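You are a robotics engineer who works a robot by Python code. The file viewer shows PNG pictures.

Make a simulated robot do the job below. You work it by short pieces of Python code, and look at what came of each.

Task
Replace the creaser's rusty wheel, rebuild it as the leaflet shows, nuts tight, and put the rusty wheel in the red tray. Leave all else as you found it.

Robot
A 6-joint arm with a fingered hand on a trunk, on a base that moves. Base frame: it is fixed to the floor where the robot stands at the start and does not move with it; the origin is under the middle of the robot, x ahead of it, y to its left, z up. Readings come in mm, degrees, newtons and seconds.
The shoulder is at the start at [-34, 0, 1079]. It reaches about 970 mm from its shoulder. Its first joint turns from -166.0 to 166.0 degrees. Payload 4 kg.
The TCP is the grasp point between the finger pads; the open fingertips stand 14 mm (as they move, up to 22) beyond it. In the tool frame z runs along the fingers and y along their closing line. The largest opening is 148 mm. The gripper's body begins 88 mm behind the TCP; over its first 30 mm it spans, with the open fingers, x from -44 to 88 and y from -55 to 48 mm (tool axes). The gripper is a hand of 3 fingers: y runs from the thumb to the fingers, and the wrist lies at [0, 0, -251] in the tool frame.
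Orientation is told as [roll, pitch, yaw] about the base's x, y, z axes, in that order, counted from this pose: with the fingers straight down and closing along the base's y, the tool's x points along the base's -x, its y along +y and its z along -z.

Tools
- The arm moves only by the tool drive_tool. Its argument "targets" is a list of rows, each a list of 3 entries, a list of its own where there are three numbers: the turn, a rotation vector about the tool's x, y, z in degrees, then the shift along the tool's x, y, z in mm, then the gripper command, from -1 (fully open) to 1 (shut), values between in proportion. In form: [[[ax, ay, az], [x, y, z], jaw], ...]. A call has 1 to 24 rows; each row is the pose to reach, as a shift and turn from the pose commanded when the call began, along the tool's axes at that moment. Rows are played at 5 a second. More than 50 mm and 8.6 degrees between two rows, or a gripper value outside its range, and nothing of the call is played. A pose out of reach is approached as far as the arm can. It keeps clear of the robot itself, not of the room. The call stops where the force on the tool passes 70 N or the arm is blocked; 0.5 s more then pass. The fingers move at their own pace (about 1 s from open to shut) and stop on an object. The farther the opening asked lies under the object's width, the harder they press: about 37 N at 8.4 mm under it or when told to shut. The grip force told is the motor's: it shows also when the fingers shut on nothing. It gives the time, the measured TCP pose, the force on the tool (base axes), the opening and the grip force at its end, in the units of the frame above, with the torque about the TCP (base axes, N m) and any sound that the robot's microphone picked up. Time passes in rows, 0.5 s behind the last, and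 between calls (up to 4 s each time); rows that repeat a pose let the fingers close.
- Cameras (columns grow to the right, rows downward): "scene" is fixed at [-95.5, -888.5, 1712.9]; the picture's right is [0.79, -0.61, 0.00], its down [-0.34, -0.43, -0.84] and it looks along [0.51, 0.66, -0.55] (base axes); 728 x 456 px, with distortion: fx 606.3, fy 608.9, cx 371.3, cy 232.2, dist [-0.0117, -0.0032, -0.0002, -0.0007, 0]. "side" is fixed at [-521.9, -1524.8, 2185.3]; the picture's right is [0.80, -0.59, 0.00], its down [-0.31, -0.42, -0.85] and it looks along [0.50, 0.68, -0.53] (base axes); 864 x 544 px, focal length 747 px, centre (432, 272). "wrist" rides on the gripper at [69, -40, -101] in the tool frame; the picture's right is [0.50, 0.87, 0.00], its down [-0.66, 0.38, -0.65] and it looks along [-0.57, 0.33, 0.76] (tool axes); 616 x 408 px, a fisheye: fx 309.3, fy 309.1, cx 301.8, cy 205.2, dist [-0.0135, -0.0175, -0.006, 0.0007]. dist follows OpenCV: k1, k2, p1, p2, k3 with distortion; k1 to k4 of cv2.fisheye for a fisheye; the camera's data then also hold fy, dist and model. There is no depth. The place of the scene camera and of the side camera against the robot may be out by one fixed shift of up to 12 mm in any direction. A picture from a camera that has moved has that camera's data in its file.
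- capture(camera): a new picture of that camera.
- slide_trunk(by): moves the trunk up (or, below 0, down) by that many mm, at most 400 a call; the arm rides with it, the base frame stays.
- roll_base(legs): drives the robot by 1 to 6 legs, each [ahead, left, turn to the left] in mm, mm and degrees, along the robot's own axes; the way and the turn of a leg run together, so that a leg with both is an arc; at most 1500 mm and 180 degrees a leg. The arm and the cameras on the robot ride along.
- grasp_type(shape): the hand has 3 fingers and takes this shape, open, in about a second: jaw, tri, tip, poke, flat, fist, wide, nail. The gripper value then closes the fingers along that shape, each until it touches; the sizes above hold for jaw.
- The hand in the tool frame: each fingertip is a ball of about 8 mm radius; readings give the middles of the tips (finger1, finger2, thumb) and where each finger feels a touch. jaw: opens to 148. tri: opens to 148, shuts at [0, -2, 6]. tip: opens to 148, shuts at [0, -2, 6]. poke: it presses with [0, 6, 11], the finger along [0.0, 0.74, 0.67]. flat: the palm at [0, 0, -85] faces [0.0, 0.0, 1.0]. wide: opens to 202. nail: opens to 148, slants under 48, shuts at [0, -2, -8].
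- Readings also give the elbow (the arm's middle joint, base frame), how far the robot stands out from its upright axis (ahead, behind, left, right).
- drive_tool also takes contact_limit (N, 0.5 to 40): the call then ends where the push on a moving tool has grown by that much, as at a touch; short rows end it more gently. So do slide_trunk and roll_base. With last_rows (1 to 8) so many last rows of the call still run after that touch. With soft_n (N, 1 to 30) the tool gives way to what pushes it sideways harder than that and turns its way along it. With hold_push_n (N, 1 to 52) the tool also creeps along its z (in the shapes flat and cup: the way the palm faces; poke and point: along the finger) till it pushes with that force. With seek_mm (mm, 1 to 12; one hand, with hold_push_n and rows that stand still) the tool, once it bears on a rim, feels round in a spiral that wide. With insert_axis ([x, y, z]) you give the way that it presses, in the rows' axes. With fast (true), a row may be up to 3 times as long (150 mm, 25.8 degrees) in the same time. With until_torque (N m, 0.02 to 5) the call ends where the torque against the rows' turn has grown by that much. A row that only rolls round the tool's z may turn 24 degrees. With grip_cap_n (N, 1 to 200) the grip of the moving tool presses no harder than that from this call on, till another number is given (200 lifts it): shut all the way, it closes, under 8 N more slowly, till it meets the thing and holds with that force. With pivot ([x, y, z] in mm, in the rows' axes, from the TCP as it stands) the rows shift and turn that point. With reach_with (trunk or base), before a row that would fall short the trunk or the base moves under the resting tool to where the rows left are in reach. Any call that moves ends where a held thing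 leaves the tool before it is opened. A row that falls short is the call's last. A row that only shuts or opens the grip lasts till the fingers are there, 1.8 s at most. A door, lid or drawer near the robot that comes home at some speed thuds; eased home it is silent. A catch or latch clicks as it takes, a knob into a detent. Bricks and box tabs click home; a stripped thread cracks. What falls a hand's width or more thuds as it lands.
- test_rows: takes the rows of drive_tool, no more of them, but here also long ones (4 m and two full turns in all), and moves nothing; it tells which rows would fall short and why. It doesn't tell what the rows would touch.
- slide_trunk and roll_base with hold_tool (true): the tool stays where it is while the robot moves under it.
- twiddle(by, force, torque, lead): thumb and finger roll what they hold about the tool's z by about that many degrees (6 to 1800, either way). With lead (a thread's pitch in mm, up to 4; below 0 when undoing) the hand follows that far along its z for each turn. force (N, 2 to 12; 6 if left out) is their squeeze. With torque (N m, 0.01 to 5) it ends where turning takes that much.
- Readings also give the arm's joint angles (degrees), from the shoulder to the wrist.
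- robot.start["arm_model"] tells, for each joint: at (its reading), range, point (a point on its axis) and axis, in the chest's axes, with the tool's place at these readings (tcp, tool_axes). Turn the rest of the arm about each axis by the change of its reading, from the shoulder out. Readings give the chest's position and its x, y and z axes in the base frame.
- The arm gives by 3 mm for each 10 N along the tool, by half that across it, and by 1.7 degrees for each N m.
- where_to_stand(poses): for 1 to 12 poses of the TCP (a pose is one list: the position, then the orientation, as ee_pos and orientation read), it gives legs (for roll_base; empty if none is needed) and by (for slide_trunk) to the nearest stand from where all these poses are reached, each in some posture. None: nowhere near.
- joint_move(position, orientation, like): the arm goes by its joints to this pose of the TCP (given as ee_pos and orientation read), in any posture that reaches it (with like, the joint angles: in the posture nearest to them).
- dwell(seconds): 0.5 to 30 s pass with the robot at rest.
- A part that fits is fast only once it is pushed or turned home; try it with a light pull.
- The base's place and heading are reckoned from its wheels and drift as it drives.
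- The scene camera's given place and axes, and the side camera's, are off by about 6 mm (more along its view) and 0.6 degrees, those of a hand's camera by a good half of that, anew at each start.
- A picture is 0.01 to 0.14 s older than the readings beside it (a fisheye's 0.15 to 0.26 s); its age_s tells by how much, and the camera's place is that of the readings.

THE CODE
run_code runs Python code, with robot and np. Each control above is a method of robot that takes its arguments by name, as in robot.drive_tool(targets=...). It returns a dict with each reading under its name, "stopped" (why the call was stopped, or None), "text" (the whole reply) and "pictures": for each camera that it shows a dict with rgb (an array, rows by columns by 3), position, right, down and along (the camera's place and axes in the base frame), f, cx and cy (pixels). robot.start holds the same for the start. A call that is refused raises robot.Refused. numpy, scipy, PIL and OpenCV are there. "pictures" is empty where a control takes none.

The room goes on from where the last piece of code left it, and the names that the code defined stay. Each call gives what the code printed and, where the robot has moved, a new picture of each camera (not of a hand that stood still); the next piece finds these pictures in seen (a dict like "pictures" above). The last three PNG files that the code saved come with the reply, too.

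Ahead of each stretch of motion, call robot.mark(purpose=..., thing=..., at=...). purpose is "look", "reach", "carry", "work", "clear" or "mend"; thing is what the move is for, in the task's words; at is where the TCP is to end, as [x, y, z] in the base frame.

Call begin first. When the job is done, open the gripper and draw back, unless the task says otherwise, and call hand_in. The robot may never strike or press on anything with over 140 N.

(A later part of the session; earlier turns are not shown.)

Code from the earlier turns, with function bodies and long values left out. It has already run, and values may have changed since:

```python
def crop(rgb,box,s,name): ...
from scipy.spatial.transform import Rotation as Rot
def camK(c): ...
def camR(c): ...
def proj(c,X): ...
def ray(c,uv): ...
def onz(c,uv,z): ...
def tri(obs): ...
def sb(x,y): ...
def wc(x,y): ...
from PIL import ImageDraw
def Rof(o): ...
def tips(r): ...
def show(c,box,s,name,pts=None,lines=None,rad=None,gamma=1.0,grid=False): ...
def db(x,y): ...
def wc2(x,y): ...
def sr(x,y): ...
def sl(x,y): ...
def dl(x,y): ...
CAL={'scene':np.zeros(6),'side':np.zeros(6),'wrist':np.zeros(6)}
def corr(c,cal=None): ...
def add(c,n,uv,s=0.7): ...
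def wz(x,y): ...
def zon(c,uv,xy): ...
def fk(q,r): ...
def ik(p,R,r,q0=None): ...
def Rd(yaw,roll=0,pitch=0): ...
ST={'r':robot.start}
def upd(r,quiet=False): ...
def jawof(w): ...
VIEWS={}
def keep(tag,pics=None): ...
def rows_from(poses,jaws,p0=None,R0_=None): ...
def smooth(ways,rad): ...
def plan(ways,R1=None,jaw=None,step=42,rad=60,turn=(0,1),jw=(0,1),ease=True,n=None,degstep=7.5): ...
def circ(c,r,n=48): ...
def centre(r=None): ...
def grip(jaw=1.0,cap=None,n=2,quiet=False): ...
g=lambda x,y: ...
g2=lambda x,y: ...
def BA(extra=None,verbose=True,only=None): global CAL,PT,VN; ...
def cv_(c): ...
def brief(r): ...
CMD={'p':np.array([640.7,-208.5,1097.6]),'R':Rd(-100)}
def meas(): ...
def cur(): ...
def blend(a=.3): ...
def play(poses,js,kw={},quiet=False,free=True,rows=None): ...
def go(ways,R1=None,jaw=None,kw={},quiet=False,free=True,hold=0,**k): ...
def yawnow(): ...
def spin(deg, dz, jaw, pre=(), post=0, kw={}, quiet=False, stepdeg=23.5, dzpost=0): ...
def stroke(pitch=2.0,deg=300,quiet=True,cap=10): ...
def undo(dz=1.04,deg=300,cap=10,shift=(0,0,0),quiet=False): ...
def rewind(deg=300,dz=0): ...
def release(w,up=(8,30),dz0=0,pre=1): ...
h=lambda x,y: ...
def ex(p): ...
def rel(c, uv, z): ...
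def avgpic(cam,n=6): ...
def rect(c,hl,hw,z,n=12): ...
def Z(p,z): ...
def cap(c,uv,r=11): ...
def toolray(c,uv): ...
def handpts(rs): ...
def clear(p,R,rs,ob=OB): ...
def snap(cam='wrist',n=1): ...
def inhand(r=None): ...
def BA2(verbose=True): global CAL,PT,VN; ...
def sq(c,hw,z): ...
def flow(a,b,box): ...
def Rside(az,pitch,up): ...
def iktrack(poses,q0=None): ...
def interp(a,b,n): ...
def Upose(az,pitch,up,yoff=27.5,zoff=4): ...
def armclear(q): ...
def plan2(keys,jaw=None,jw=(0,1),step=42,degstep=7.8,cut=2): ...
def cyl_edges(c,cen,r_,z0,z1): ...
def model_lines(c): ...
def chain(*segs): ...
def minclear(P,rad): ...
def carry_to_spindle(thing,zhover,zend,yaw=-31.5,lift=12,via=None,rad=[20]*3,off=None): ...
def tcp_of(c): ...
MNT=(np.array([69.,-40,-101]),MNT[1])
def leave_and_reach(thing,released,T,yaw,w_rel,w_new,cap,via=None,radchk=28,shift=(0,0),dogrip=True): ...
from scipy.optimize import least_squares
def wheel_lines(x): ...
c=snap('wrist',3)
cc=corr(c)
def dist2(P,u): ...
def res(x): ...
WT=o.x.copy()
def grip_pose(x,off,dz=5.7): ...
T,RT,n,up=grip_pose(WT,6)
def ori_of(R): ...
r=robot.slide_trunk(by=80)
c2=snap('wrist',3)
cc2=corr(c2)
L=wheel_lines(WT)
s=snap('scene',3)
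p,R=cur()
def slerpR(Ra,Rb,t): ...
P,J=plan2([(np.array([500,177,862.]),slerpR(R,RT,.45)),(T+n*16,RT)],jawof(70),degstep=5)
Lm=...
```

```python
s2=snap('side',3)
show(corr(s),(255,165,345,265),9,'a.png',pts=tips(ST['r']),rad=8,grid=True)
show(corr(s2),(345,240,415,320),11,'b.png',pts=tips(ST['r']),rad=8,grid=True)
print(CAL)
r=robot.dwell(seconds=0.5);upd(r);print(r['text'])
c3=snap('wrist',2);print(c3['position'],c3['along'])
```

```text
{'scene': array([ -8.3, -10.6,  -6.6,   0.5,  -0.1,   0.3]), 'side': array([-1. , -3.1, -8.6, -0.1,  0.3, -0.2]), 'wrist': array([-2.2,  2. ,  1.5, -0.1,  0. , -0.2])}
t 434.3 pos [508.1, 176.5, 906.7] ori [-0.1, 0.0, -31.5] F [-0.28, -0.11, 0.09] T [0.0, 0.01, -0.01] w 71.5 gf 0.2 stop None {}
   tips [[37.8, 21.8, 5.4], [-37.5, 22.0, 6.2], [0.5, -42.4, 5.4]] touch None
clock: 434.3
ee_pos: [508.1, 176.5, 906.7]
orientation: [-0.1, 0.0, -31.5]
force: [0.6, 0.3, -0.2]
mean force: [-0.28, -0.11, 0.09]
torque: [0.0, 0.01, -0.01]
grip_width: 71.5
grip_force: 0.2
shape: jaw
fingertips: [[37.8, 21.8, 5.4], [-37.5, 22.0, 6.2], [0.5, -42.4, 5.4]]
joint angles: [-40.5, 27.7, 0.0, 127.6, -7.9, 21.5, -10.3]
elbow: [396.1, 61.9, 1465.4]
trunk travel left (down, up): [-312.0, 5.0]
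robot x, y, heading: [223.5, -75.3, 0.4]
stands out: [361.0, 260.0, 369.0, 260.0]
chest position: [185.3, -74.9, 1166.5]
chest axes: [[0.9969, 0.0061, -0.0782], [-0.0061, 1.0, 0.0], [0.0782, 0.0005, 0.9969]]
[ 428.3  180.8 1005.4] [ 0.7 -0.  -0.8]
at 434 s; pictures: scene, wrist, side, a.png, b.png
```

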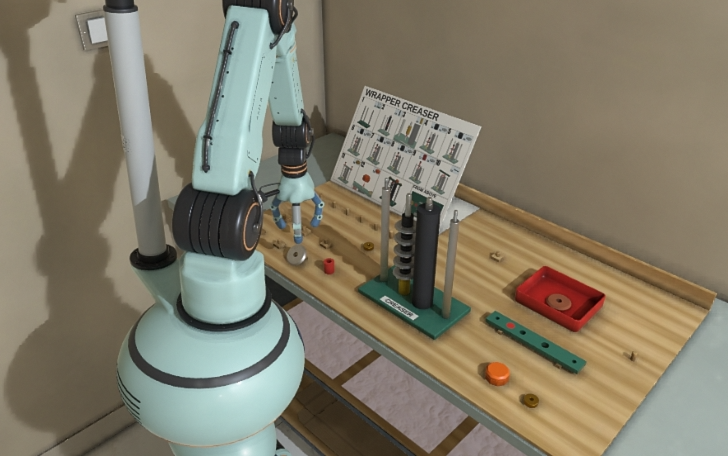

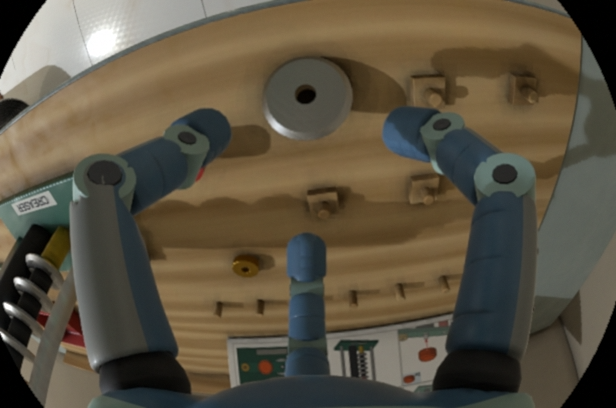

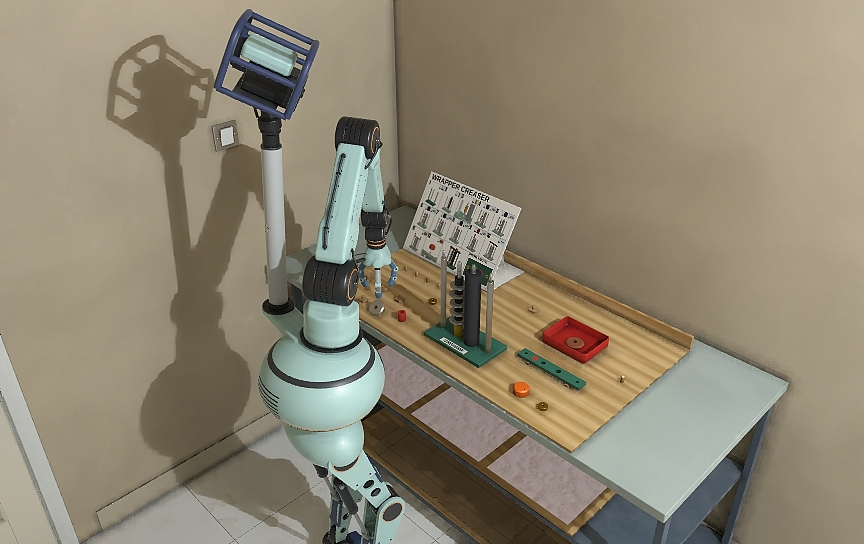

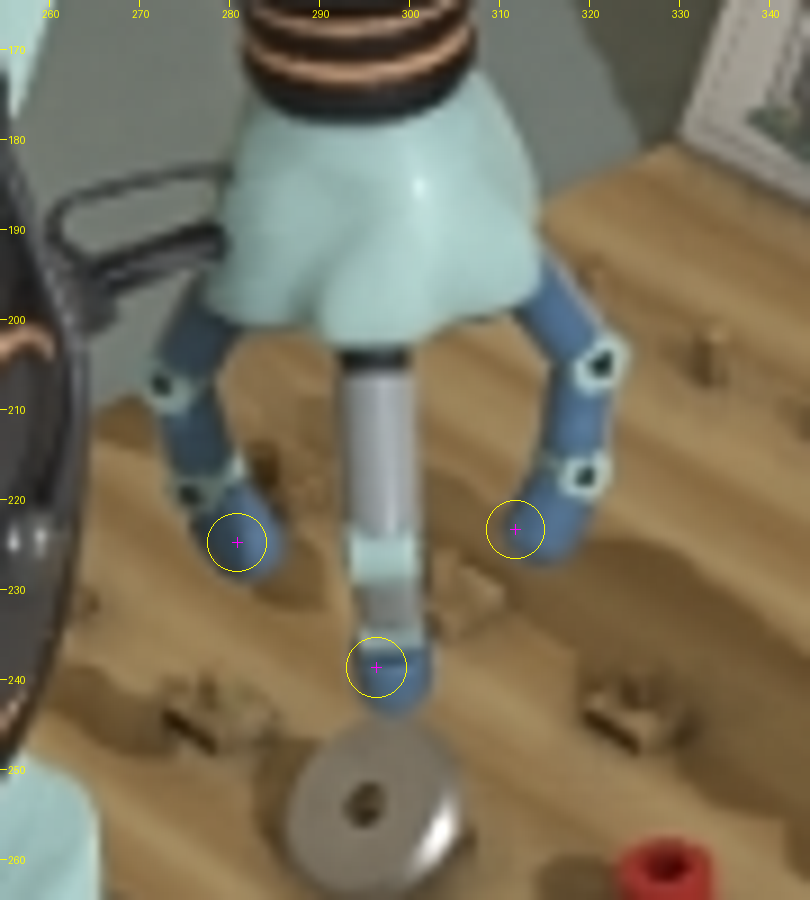

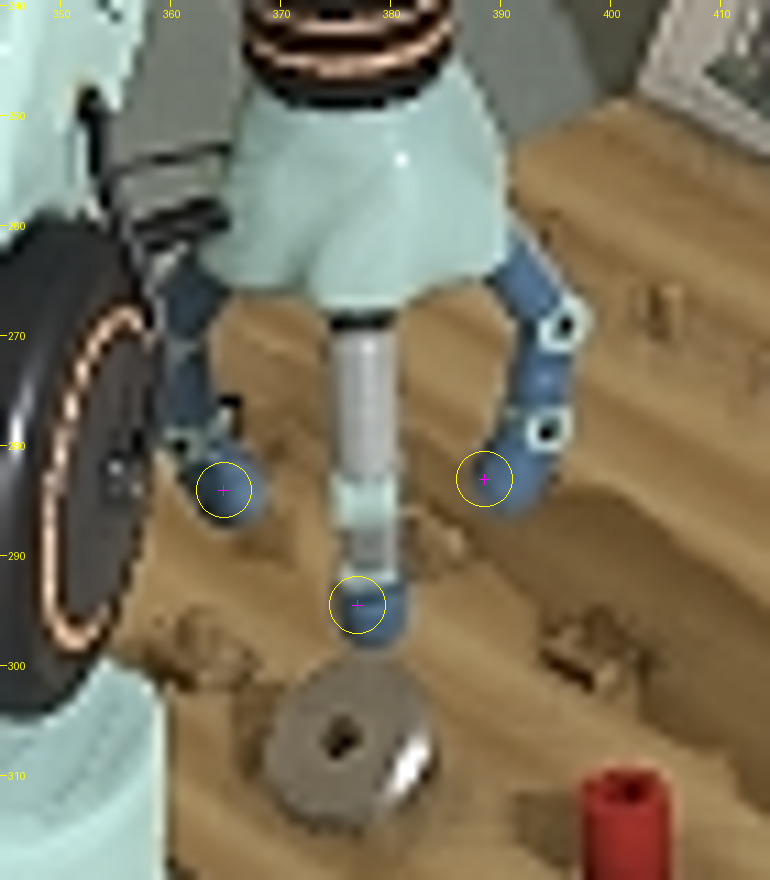

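```python
CMD['p']=np.array([507.6,176.9,906.8])
cc3=corr(c3)
show(cc3,(100,20,600,330),2.6,'a.png',lines=Lm,gamma=.8)
p,R=cur()
for so in (16,12,8):
  for lift in (0,):
    P,J=plan2([(np.array([503,177,858.]),slerpR(R,RT,.45)),(T+n*so,RT)],jawof(66),degstep=5)
    print(so,iktrack(P+[(T,RT)])[-3:,3].round(1),robot.test_rows(targets=rows_from(P+[(T,RT)],J+[J[-1]]))['text'])
```

```text
16 [147.5 147.9 145.9] would fall short: row 10 (row 10: joint 3 at its end (1 is at the shoulder); short by 3.0 mm and 3.0 degrees; another posture of the arm reaches the last pose; with reach_with the robot looks for a place from which the rows are in reach)
fingertips at the last pose, as now bent (base frame): [[478.0, 212.0, 817.0], [536.0, 187.0, 859.0], [495.0, 139.0, 817.0]]
12 [147.  147.4 145.9] every row is in reach
fingertips at the last pose, as now bent (base frame): [[478.0, 212.0, 817.0], [536.0, 187.0, 859.0], [495.0, 139.0, 817.0]]
8 [146.6 146.9 145.9] every row is in reach
fingertips at the last pose, as now bent (base frame): [[478.0, 212.0, 817.0], [536.0, 187.0, 859.0], [495.0, 139.0, 817.0]]
at 434 s; pictures: scene, wrist, side, a.png
```

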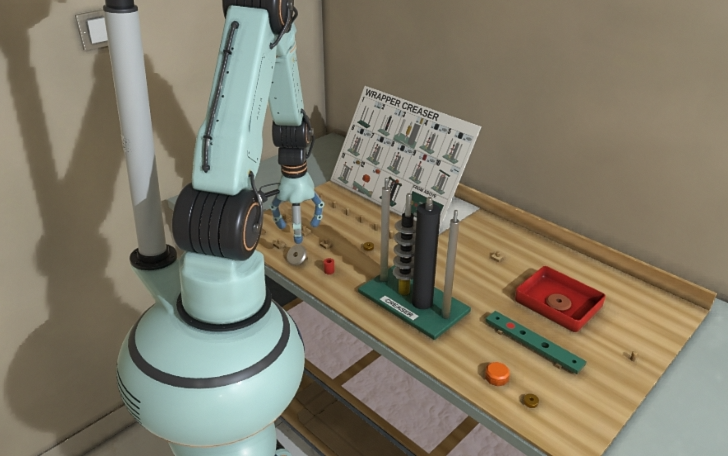

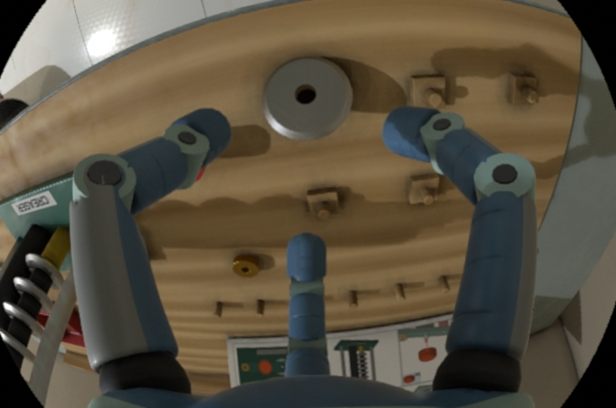

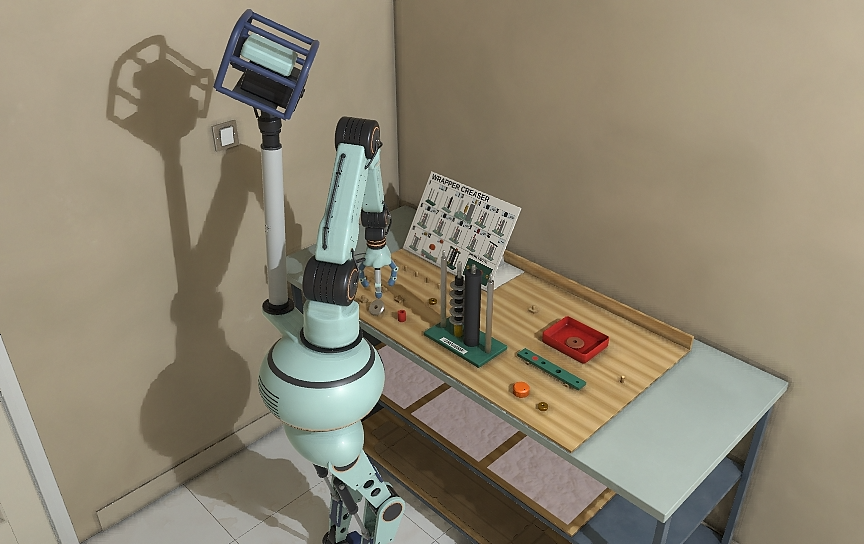

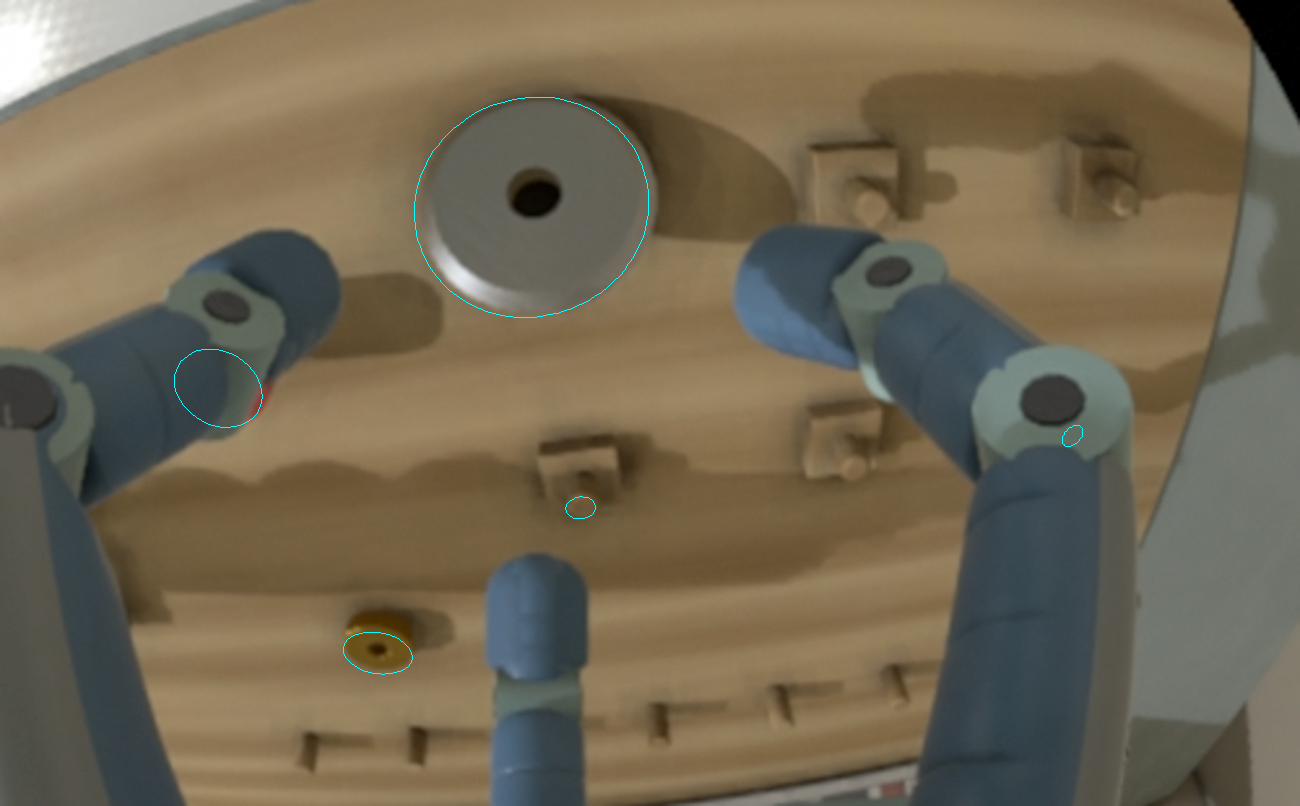

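```python
P,J=plan2([(np.array([503,177,860.]),slerpR(R,RT,.5)),(T+n*10+up*3,RT)],jawof(68),degstep=4)
P+=[P[-1]]*3;J+=[J[-1]]*3
tr=robot.test_rows(targets=rows_from(P,J))['text'];print(len(P),tr)
assert 'every row' in tr
r=play(P,J,free=False)
r=robot.dwell(seconds=0.5);upd(r);print(r['joint angles'])
print(cur()[0],Rot.from_matrix(cur()[1]@meas()[1].T).as_rotvec(degrees=True))
c=snap('wrist',3);cc=corr(c)
show(cc,(210,80,410,260),5,'a.png',lines=list(L[:4]),grid=True,gamma=.7)
```

```text
15 would fall short: row 4 (row 4: the arm can't take that pose from this posture; short by 5.0 mm and 2.0 degrees; another posture of the arm reaches the last pose; with reach_with the robot looks for a place from which the rows are in reach)
fingertips at the last pose, as now bent (base frame): [[474.0, 211.0, 826.0], [532.0, 186.0, 869.0], [491.0, 138.0, 827.0]]
Traceback (most recent call last):
  File "code135", line 5, in <module>
    assert 'every row' in tr
           ^^^^^^^^^^^^^^^^^
AssertionError
at 434 s; pictures: scene, wrist, side
```

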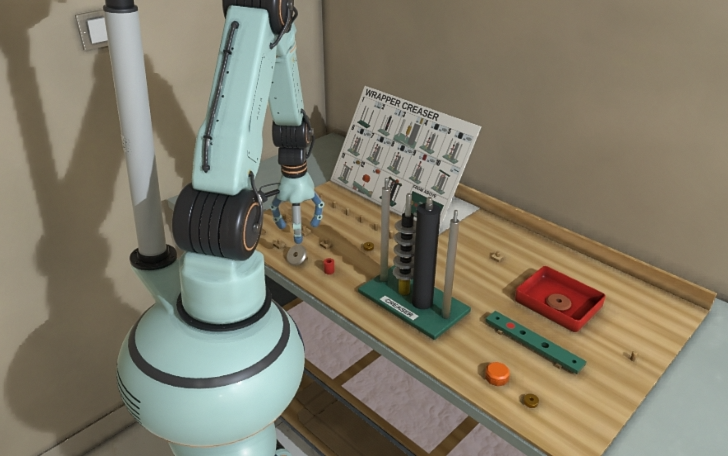

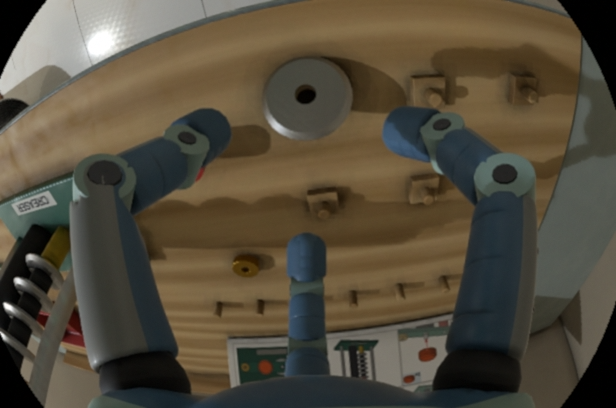

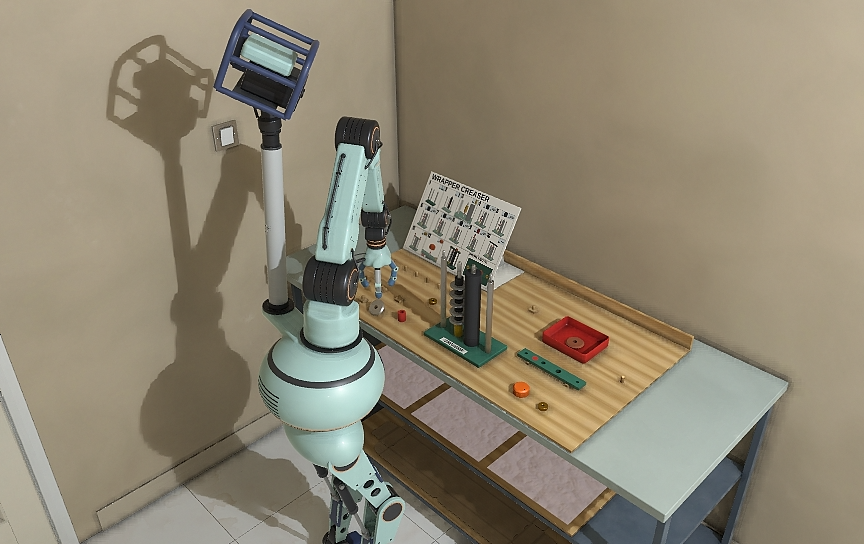

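```python
p,R=cur()
def tiltR(R0,deg,head):
    # lean the fingers by deg toward heading 'head'
    ax=np.array([np.sin(np.radians(head)),-np.cos(np.radians(head)),0]);return Rot.from_rotvec(ax*deg,degrees=True).as_matrix()@R0
print(tiltR(R,20,0)[:,2])
RM=tiltR(Rd(-25),22,-22)
P,J=plan2([(np.array([503,179,872.]),RM),(T+n*10+up*3,RT)],jawof(68),degstep=4)
print(iktrack(P).round(0))
for q_,R_ in P:
    tp=[q_+R_@np.r_[np.array(d)*43,6] for d in ([.866,.5],[-.866,.5],[0,-1])]
    print(np.round([t[2] for t in tp]),np.round([np.linalg.norm(np.vstack(L[:2])-t,axis=1).min() for t in tp]),round((q_+R_@[69,-40,-101])[2]))
P+=[P[-1]]*3;J+=[J[-1]]*3
tr=robot.test_rows(targets=rows_from(P,J))['text'];print(len(P),tr)
```

```text
[ 0.3 -0.  -0.9]
[[ -41.   28.    0.  128.  -13.   20.   -5.    0.]
 [ -44.   28.    0.  129.  -25.   19.    8.    0.]
 [ -46.   29.    0.  131.  -41.   18.   24.    0.]
 [ -48.   31.    0.  132.  -56.   19.   40.    0.]
 [ -51.   32.    0.  133.  -71.   20.   57.    0.]
 [ -53.   33.    0.  135.  -85.   22.   72.    0.]
 [ -54.   35.    0.  136.  -99.   25.   86.    0.]
 [ -56.   36.    0.  139. -111.   29.   99.    0.]
 [ -57.   38.    0.  141. -121.   34.  109.    0.]
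 [ -57.   40.    0.  143. -129.   39.  118.    0.]
 [ -58.   43.    0.  145. -136.   46.  125.    0.]
 [ -58.   46.    0.  146. -140.   52.  129.    0.]
 [ -58.   47.    0.  147. -141.   55.  131.    0.]]
[897. 899. 898.] [61. 63. 66.] 1003
[889. 896. 892.] [54. 60. 61.] 993
[881. 893. 886.] [47. 56. 56.] 981
[873. 889. 880.] [41. 53. 51.] 969
[865. 886. 873.] [34. 49. 46.] 957
[857. 883. 867.] [29. 46. 40.] 944
[851. 880. 860.] [24. 42. 35.] 931
[845. 877. 853.] [21. 39. 30.] 920
[841. 875. 847.] [19. 36. 26.] 908
[836. 873. 841.] [17. 33. 22.] 897
[832. 871. 835.] [16. 30. 19.] 886
[829. 869. 829.] [15. 27. 16.] 876
[827. 868. 827.] [15. 26. 15.] 871
16 every row is in reach
fingertips at the last pose, as now bent (base frame): [[474.0, 211.0, 826.0], [532.0, 186.0, 869.0], [491.0, 138.0, 827.0]]
at 434 s; pictures: scene, wrist, side
```

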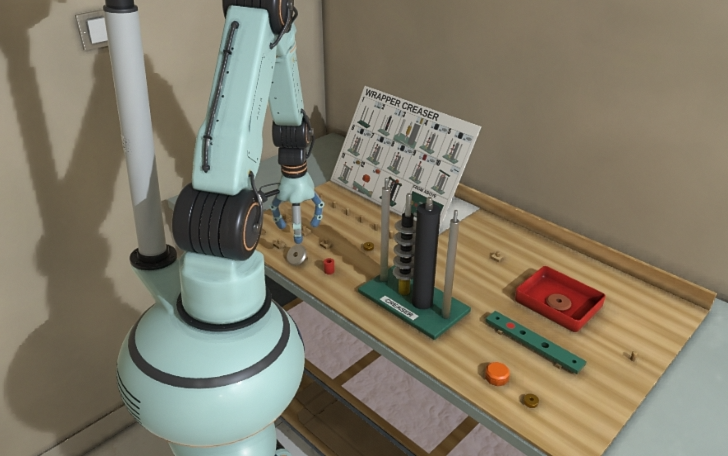

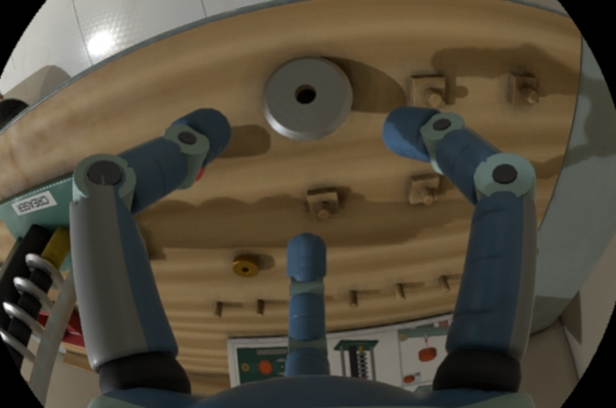

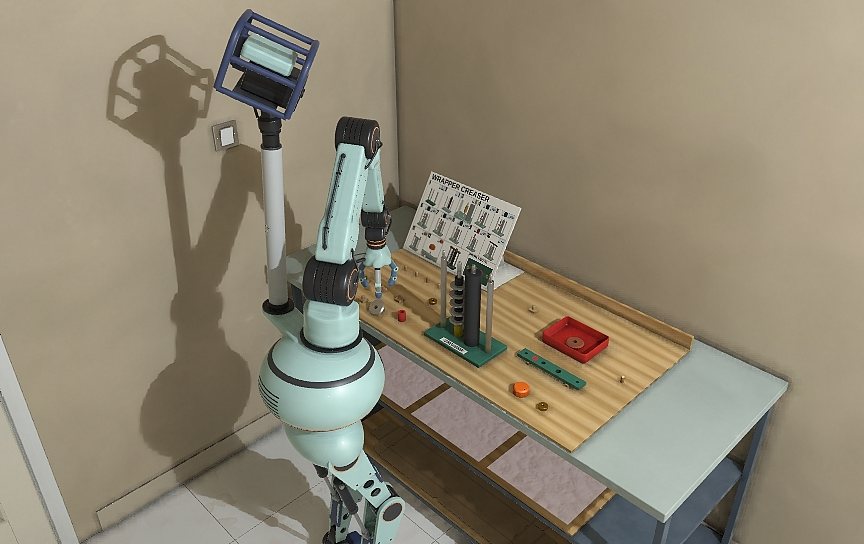

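```python
TILTPATH=list(P[:-3])
r=play(P,J,free=False)
print(r['joint angles'])
print(cur()[0],Rot.from_matrix(cur()[1]@meas()[1].T).as_rotvec(degrees=True))
c=snap('wrist',3);cc=corr(c)
show(cc,(210,80,410,260),5,'a.png',lines=list(L[:4]),grid=True,gamma=.7)
```

```text
t 437.7 pos [495.0, 178.6, 844.2] ori [22.7, -34.1, -24.3] F [0.09, -0.07, -0.33] T [-0.01, 0.0, 0.01] w 69.1 gf 0.2 stop None {}
   tips [[36.4, 21.2, 5.8], [-37.6, 20.6, 5.9], [-0.6, -42.4, 6.8]] touch None
[-58.7, 47.2, 0.0, 146.6, -140.4, 54.6, 130.7]
[494.5 176.7 845.1] [ 0.2 -0.   0.3]
at 438 s; pictures: scene, wrist, side, a.png
```

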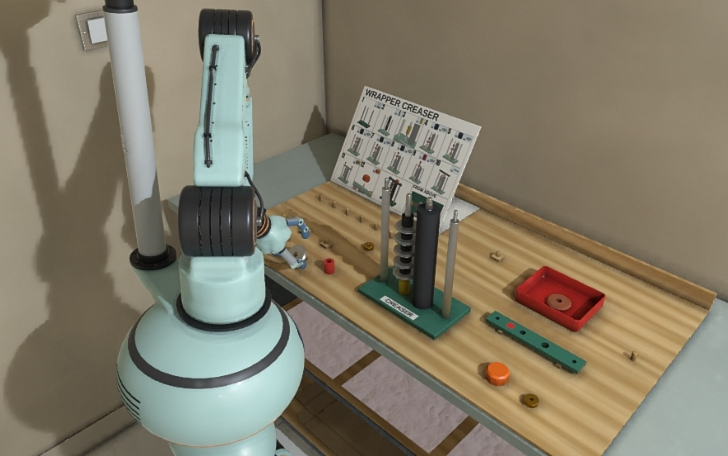

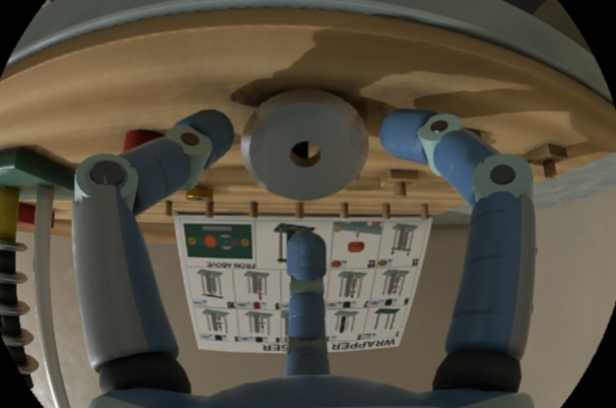

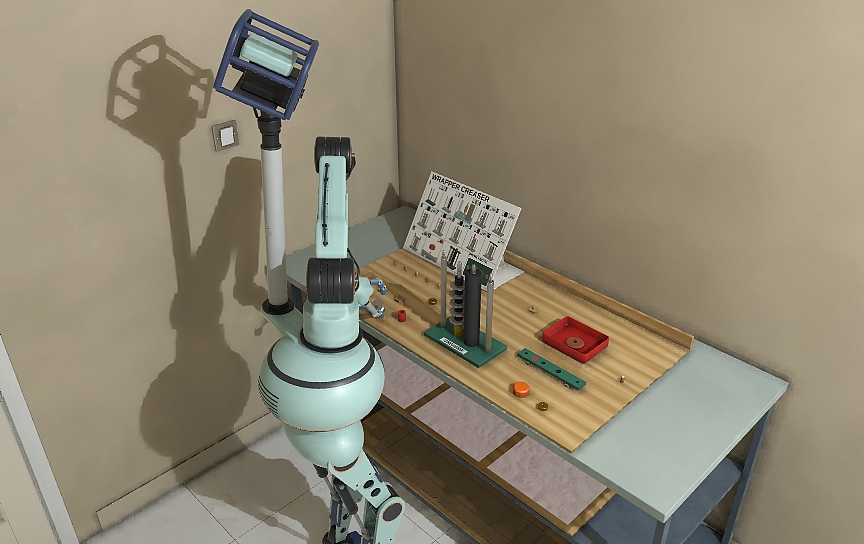

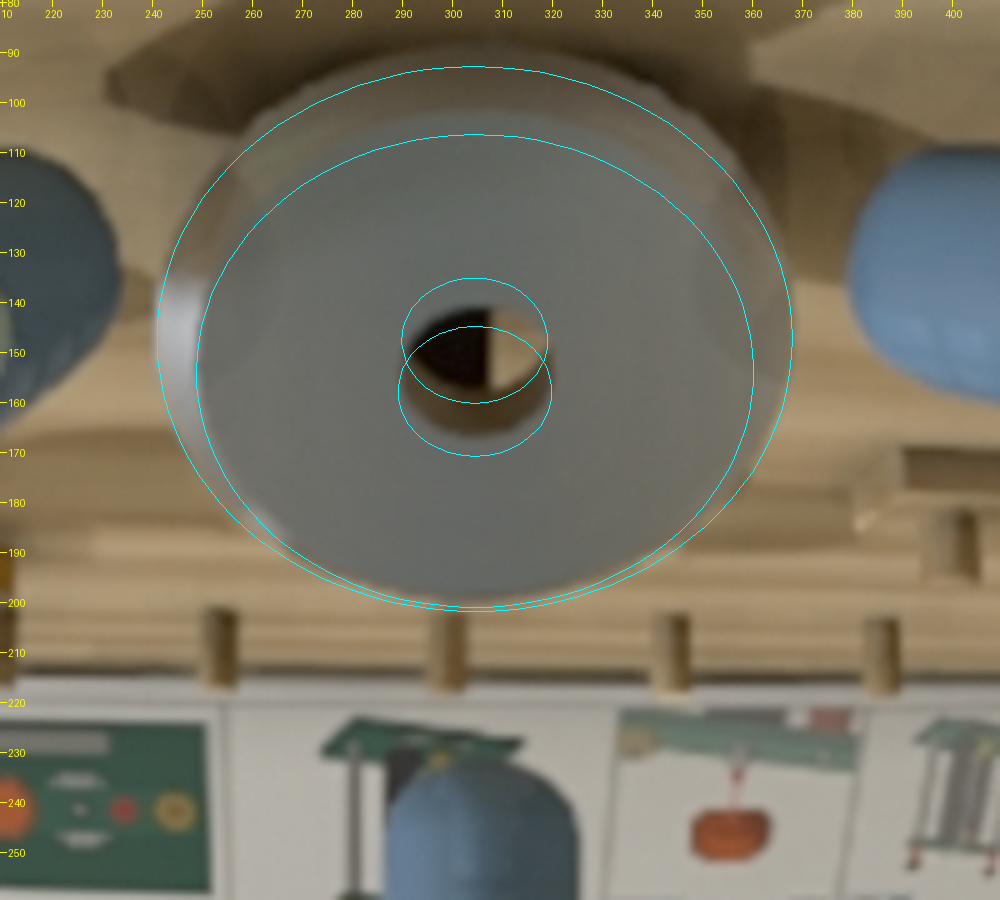

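```python
from scipy.ndimage import map_coordinates,gaussian_filter
keep('T1',{'wrist':c})
for k,v in VIEWS.items():
    if 'wrist' in v and 47<v['wrist']['r']['grip_width']<54 and v['wrist']['r']['grip_force']>5: print(k,v['wrist']['r']['ee_pos'],v['wrist']['r']['grip_width'],inhand(v['wrist']['r']))
def toolcam(c):
    # the picture's camera, set in the tool frame (x,y,z of the tool)
    d=dict(c);d['position']=np.array([68.7,-40.1,-99.8]);Rc=MNT[1]
    d['right'],d['down'],d['along']=Rc[:,0],Rc[:,1],Rc[:,2];return corr(d)
print(MNT[1].round(3) if False else np.array2string(MNT[1],precision=3))
def wl(x,n=96,RR=27.8):
    cen=x[:3];Rw=Rot.from_rotvec([x[3],x[4],0],degrees=True).as_matrix()
    f=lambda r,h:(circ([0,0,-h],r,n))@Rw.T+cen
    return f(RR,0),f(23.7,4.3),f(6.5,4.3),f(6.5,-4.3)
def edgefit(c,x0,fixtilt=False,it=4,name=None,masks=None):
    tc=toolcam(c);g=gaussian_filter(c['rgb'].astype(float),(.6,.6,0));x=np.array(x0,float)
    for k in range(it):
        U=[proj(tc,l) for l in wl(x)];obs=[];rng=[5,3,2,1.5][k]
        for li,u in enumerate(U):
            cen=u.mean(0)
            for i in range(len(u)-1):
                t=u[i+1]-u[i-1 if i else -2];nn=np.array([t[1],-t[0]]);nn/=np.linalg.norm(nn)
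                a=np.degrees(np.arctan2(*(u[i]-cen)[::-1]))  # 90 = bottom of picture
                ok={0:(a<15 or a>165),1:(50<a<130),2:True,3:(35<a<145)}[li]
                if li>=2 and i%3: ok=False
                if not ok: continue
                ss=np.linspace(-rng,rng,41);pts=u[i]+ss[:,None]*nn
                pr=np.array([map_coordinates(g[...,ch],[pts[:,1],pts[:,0]],order=3 if False else 1) for ch in range(3)])
                from scipy.ndimage import gaussian_filter1d as g1
                gr=np.linalg.norm(g1(pr,.5/(ss[1]-ss[0]),axis=1,order=1,mode='nearest'),axis=0)/(ss[1]-ss[0]);j=gr.argmax()
                if 2<j<38 and gr[j]>3: obs.append((li,i,pts[j],nn,min(gr[j],12)/12))
        def res(y):
            xx=np.r_[y[:3],x0[3:]] if fixtilt else y
            V=[proj(tc,l) for l in wl(xx)];return np.array([w*(V[li][i]-q)@nn for li,i,q,nn,w in obs])
        o=least_squares(res,x[:3] if fixtilt else x,loss='soft_l1',f_scale=.4);x=np.r_[o.x,x0[3:]] if fixtilt else o.x
    if name:
        im=show(tc,(220,70,400,250),5,name,lines=list(wl(x)),gamma=.7);d=ImageDraw.Draw(im)
        for li,i,q,nn,w in obs: u=((q[0]+.5-220)*5,(q[1]+.5-70)*5);d.ellipse([u[0]-2,u[1]-2,u[0]+2,u[1]+2],fill=(255,0,0))
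        im.save(name)
    return x,len(obs),np.sqrt(np.mean(o.fun**2))
p,R=meas();x0=np.r_[R.T@(WT[:3]-p),0,0];print(x0)
x0b=x0+[1.2,-.7,0,0,0]
print(edgefit(c,x0b,name='a.png'),edgefit(c,x0b,True))
```

```text
v39 [618.2, -92.2, 1039.5] 50.2 [-3.1  2.4  5.4]
v42 [508.5, 177.5, 826.1] 50.2 [-3.3  2.2  5.4]
v45 [618.4, -92.0, 1008.2] 47.2 [ 1.3 -0.3  5.2]
v46 [619.6, -90.4, 1009.3] 49.8 [-0.3  0.9  5.2]
v47 [595.9, 191.1, 847.6] 49.7 [-0.3  0.9  5.2]
v48 [593.8, 190.0, 826.4] 49.8 [-1.2  1.5  5.3]
v54 [595.5, -90.0, 973.3] 47.4 [  0.2 -26.4   5.7]
[[ 0.499 -0.656 -0.566]
 [ 0.867  0.377  0.327]
 [-0.001 -0.654  0.757]]
[ 7.  -5.9 14.5  0.   0. ]
(array([ 7.4, -5.6, 15.4, -0.1, -3.1]), 114, np.float64(0.359086584080011)) (array([ 7.8, -5.8, 14.6,  0. ,  0. ]), 116, np.float64(0.4725435239004393))
at 438 s; pictures: a.png
```

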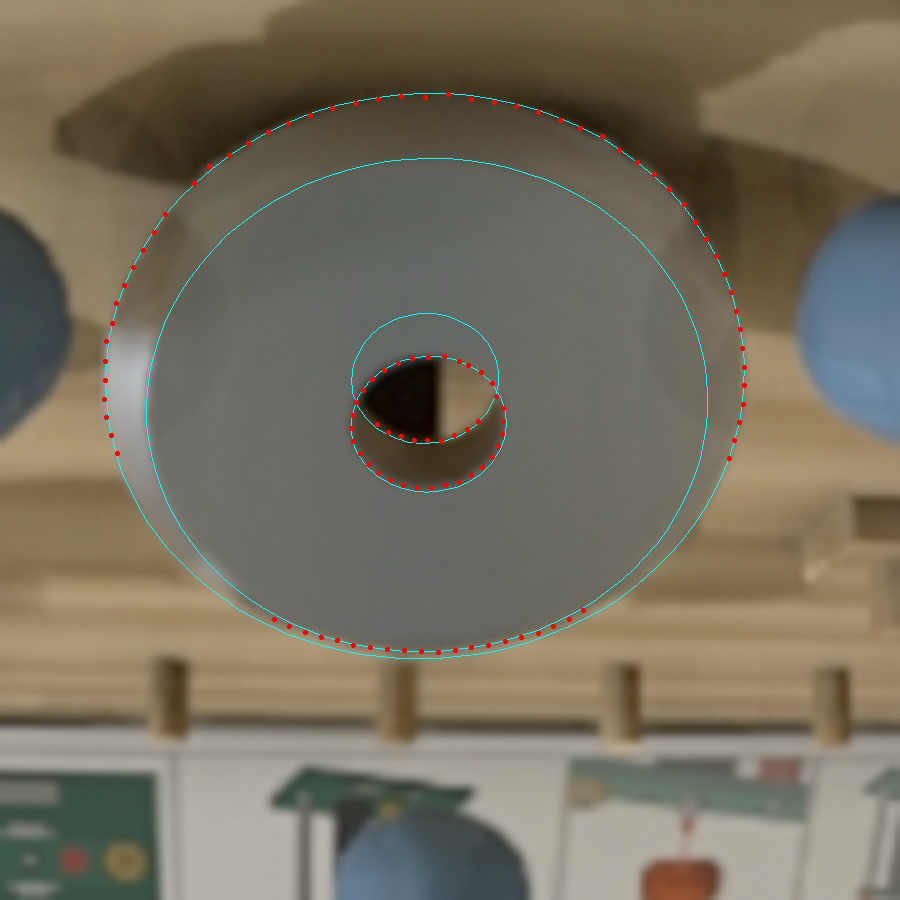

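```python
def wl(x,n=96,G=(27.8,23.7,4.3,6.5)):
    cen=x[:3];Rw=Rot.from_rotvec([x[3],x[4],0],degrees=True).as_matrix()
    f=lambda r,h:(circ([0,0,-h],r,n))@Rw.T+cen
    return f(G[0],0),f(G[1],G[2]),f(G[3],G[2]),f(G[3],-G[2])
from scipy.ndimage import gaussian_filter1d as g1
def edgeobs(c,x,rng,held,G):
    tc=toolcam(c);g=gaussian_filter(c['rgb'].astype(float),(.6,.6,0));U=[proj(tc,l) for l in wl(x,G=G)];obs=[]
    for li,u in enumerate(U):
        if li==1: continue
        cen=u.mean(0)
        for i in range(len(u)-1):
            t=u[i+1]-u[i-1 if i else -2];nn=np.array([t[1],-t[0]]);nn/=np.linalg.norm(nn)
            a=np.degrees(np.arctan2(*(u[i]-cen)[::-1]))
            ok={0:True,2:i%3==0,3:(35<a<145) and i%3==0}[li]
            if held and li==0 and (-62<a<-5 or -178<a<-125 or 62<a<118): ok=False
            if held==2 and li>=2: ok=False
            if not ok: continue
            ss=np.linspace(-rng,rng,41);pts=u[i]+ss[:,None]*nn
            pr=np.array([map_coordinates(g[...,ch],[pts[:,1],pts[:,0]],order=1) for ch in range(3)])
            gr=np.linalg.norm(g1(pr,.5/(ss[1]-ss[0]),axis=1,order=1,mode='nearest'),axis=0)/(ss[1]-ss[0]);j=gr.argmax()
            if 2<j<38 and gr[j]>3: obs.append((li,i,pts[j],nn,min(gr[j],12)/12))
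    return tc,obs
def edgefit(c,x0,fixtilt=False,name=None,held=0,G=(27.8,23.7,4.3,6.5)):
    x=np.array(x0,float)
    for rng in (5,3,2,1.5):
        tc,obs=edgeobs(c,x,rng,held,G)
        def res(y):
            xx=np.r_[y[:3],x0[3:]] if fixtilt else y
            V=[proj(tc,l) for l in wl(xx,G=G)];return np.array([w*(V[li][i]-q)@nn for li,i,q,nn,w in obs])
        o=least_squares(res,x[:3] if fixtilt else x,loss='soft_l1',f_scale=.4);x=np.r_[o.x,x0[3:]] if fixtilt else o.x
    if name:
        im=show(tc,(220,70,400,250),5,name,lines=list(wl(x,G=G)),gamma=.7);d=ImageDraw.Draw(im)
        for li,i,q,nn,w in obs: u=((q[0]+.5-220)*5,(q[1]+.5-70)*5);d.ellipse([u[0]-2,u[1]-2,u[0]+2,u[1]+2],fill=(255,0,0))
        im.save(name)
    return x,len(obs),round(float(np.sqrt(np.mean(o.fun**2))),2)
print('now',edgefit(c,x0b,name='a.png'),edgefit(c,x0b,True))
for k in ('v42','v47','v48'):
    w=VIEWS[k]['wrist'];ih=inhand(w['r']);xx=np.r_[ih[0]+.8,ih[1]-.8,5.5,0,0]
    print(k,ih,edgefit(w,xx,held=1 if k=='v47' else 2,name='b.png' if k=='v47' else ('c.png' if k=='v42' else None)),edgefit(w,xx,True,held=1 if k=='v47' else 2))
```

```text
now (array([ 7.5, -5.7, 15.6,  0.5, -1.5]), 135, 0.26) (array([ 7.7, -5.8, 15. ,  0. ,  0. ]), 136, 0.35)
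v42 [-3.3  2.2  5.4] (array([-2.2,  1.1,  4.5, -0.1, -0.2]), 52, 0.19) (array([-2.1,  1.1,  4.3,  0. ,  0. ]), 52, 0.19)
v47 [-0.3  0.9  5.2] (array([-0.6,  0.6,  6.2, -1.4,  0.4]), 90, 0.35) (array([-0.2,  0.3,  5.5,  0. ,  0. ]), 90, 0.35)
v48 [-1.2  1.5  5.3] (array([-0.2,  0.2,  4.8, -0.8,  0.4]), 53, 0.2) (array([-0. ,  0.3,  4.7,  0. ,  0. ]), 52, 0.24)
at 438 s; pictures: a.png, c.png, b.png
```

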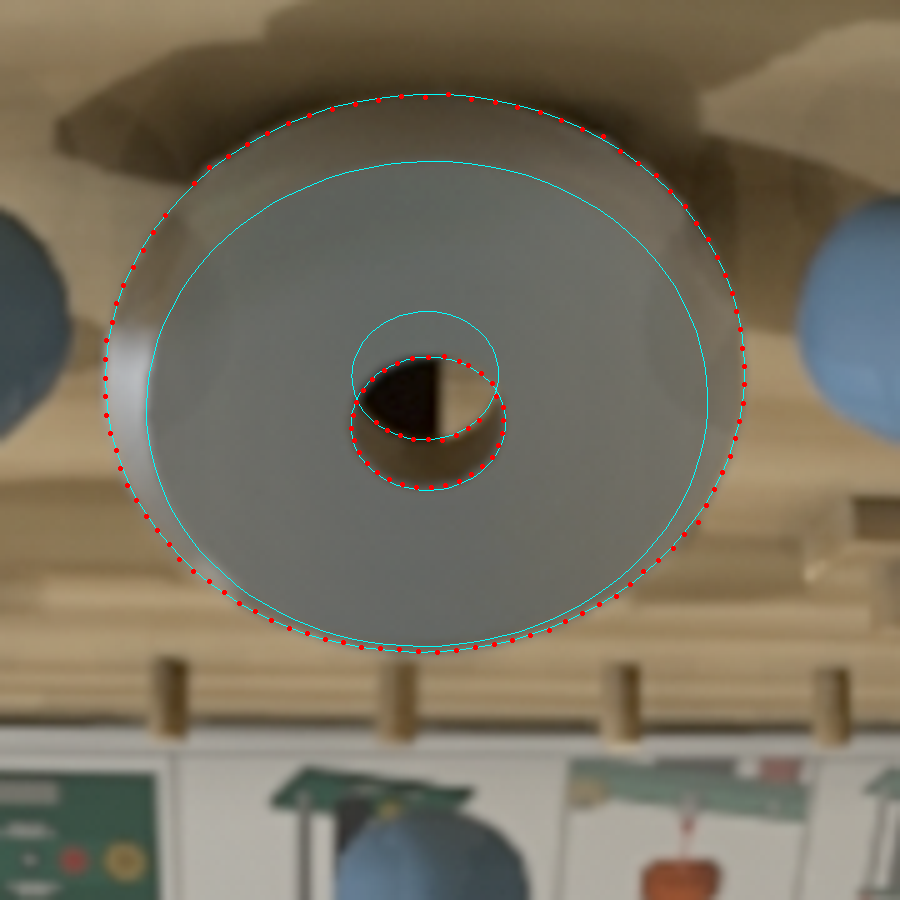

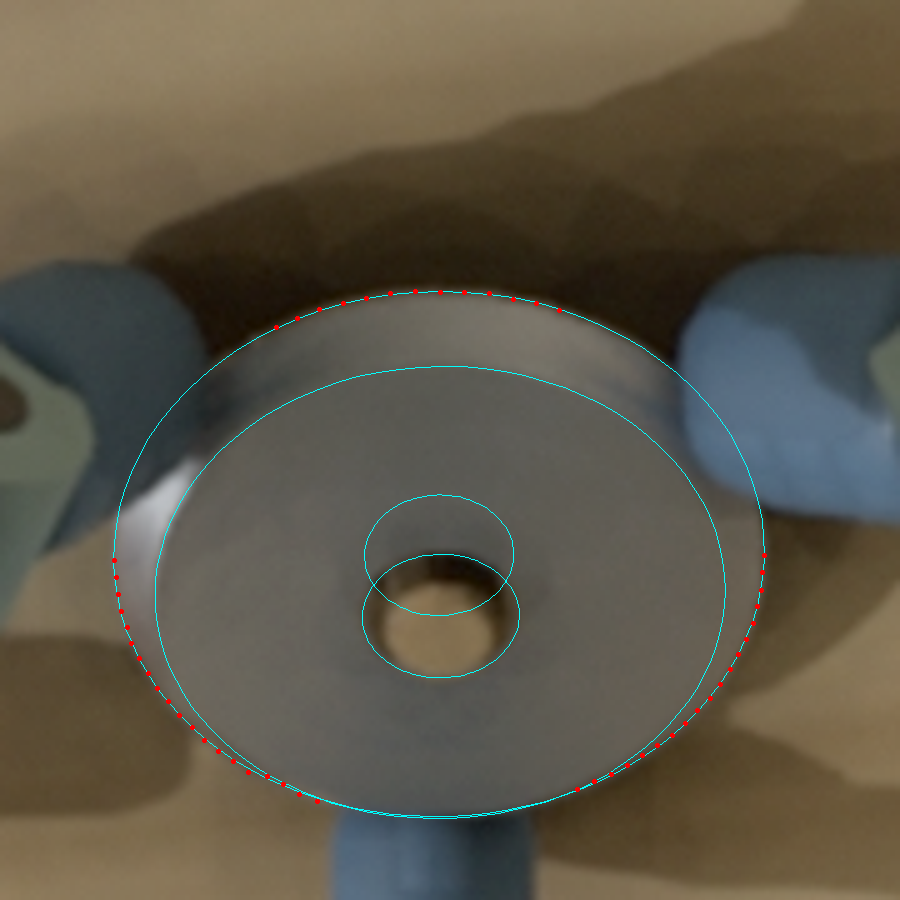

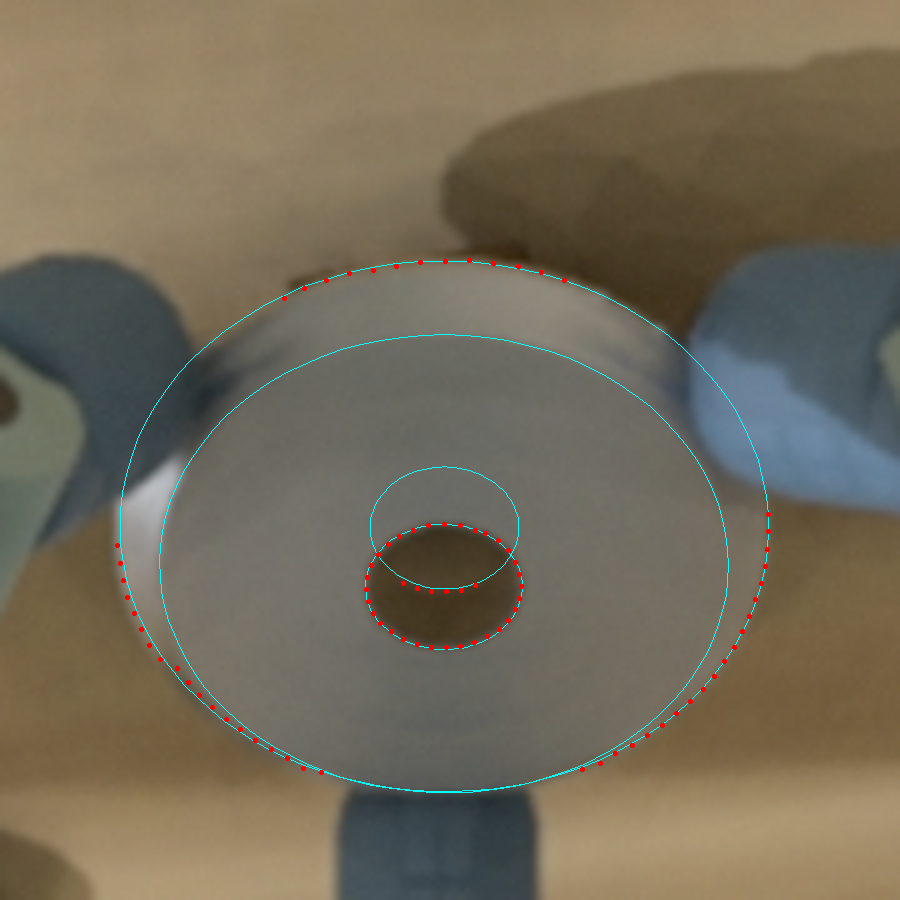

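```python
p,R=cur()
Wc=p+R@np.array([7.6,-5.75,15.3])
R2=R@Rot.from_rotvec([.3,-.9,0],degrees=True).as_matrix()
T2=Wc-R2@np.array([5.6,-3.25,5.0])
P=[(p+(T2-p)*t,slerpR(R,R2,t)) for t in (.35,.7,1,1,1,1)];J=[jawof(62)]*6
tr=robot.test_rows(targets=rows_from(P,J))['text'];print(T2,tr)
assert 'every row' in tr
r=play(P,J,kw={'contact_limit':4},free=False)
print(r['joint angles'],tips(r))
c=snap('wrist',3)
print(edgefit(c,[5.6,-3.25,5,0,0],name='a.png'),edgefit(c,[5.6,-3.25,5,0,0],True))
```

```text
[499.  176.6 835.4] every row is in reach
fingertips at the last pose, as now bent (base frame): [[480.0, 210.0, 817.0], [535.0, 185.0, 859.0], [496.0, 139.0, 817.0]]
t 439.3 pos [497.9, 176.2, 835.9] ori [23.1, -34.9, -24.5] F [-0.16, -0.23, 2.09] T [-0.03, 0.0, -0.02] w 62.0 gf 0.1 stop stopped in row 6: the force on the tool changed by as much as was asked; the commanded pose now lies on the row's line, as far along as the tool got {}
   tips [[34.0, 19.5, 6.4], [-34.1, 20.1, 5.3], [-0.3, -37.8, 6.3]] touch [None, None, [5.0, -41.9, 15.0]]
[-58.3, 49.4, 0.0, 145.8, -141.2, 56.5, 131.5] [[480.1 206.8 817.9]
 [530.3 184.  857.9]
 [495.5 141.8 819.2]]
(array([ 5.8, -2.5,  7.1,  4.6, -1.5]), 136, 0.39) (array([ 5.4, -2.4,  7.4,  0. ,  0. ]), 134, 0.59)
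at 439 s; pictures: scene, wrist, side, a.png
```

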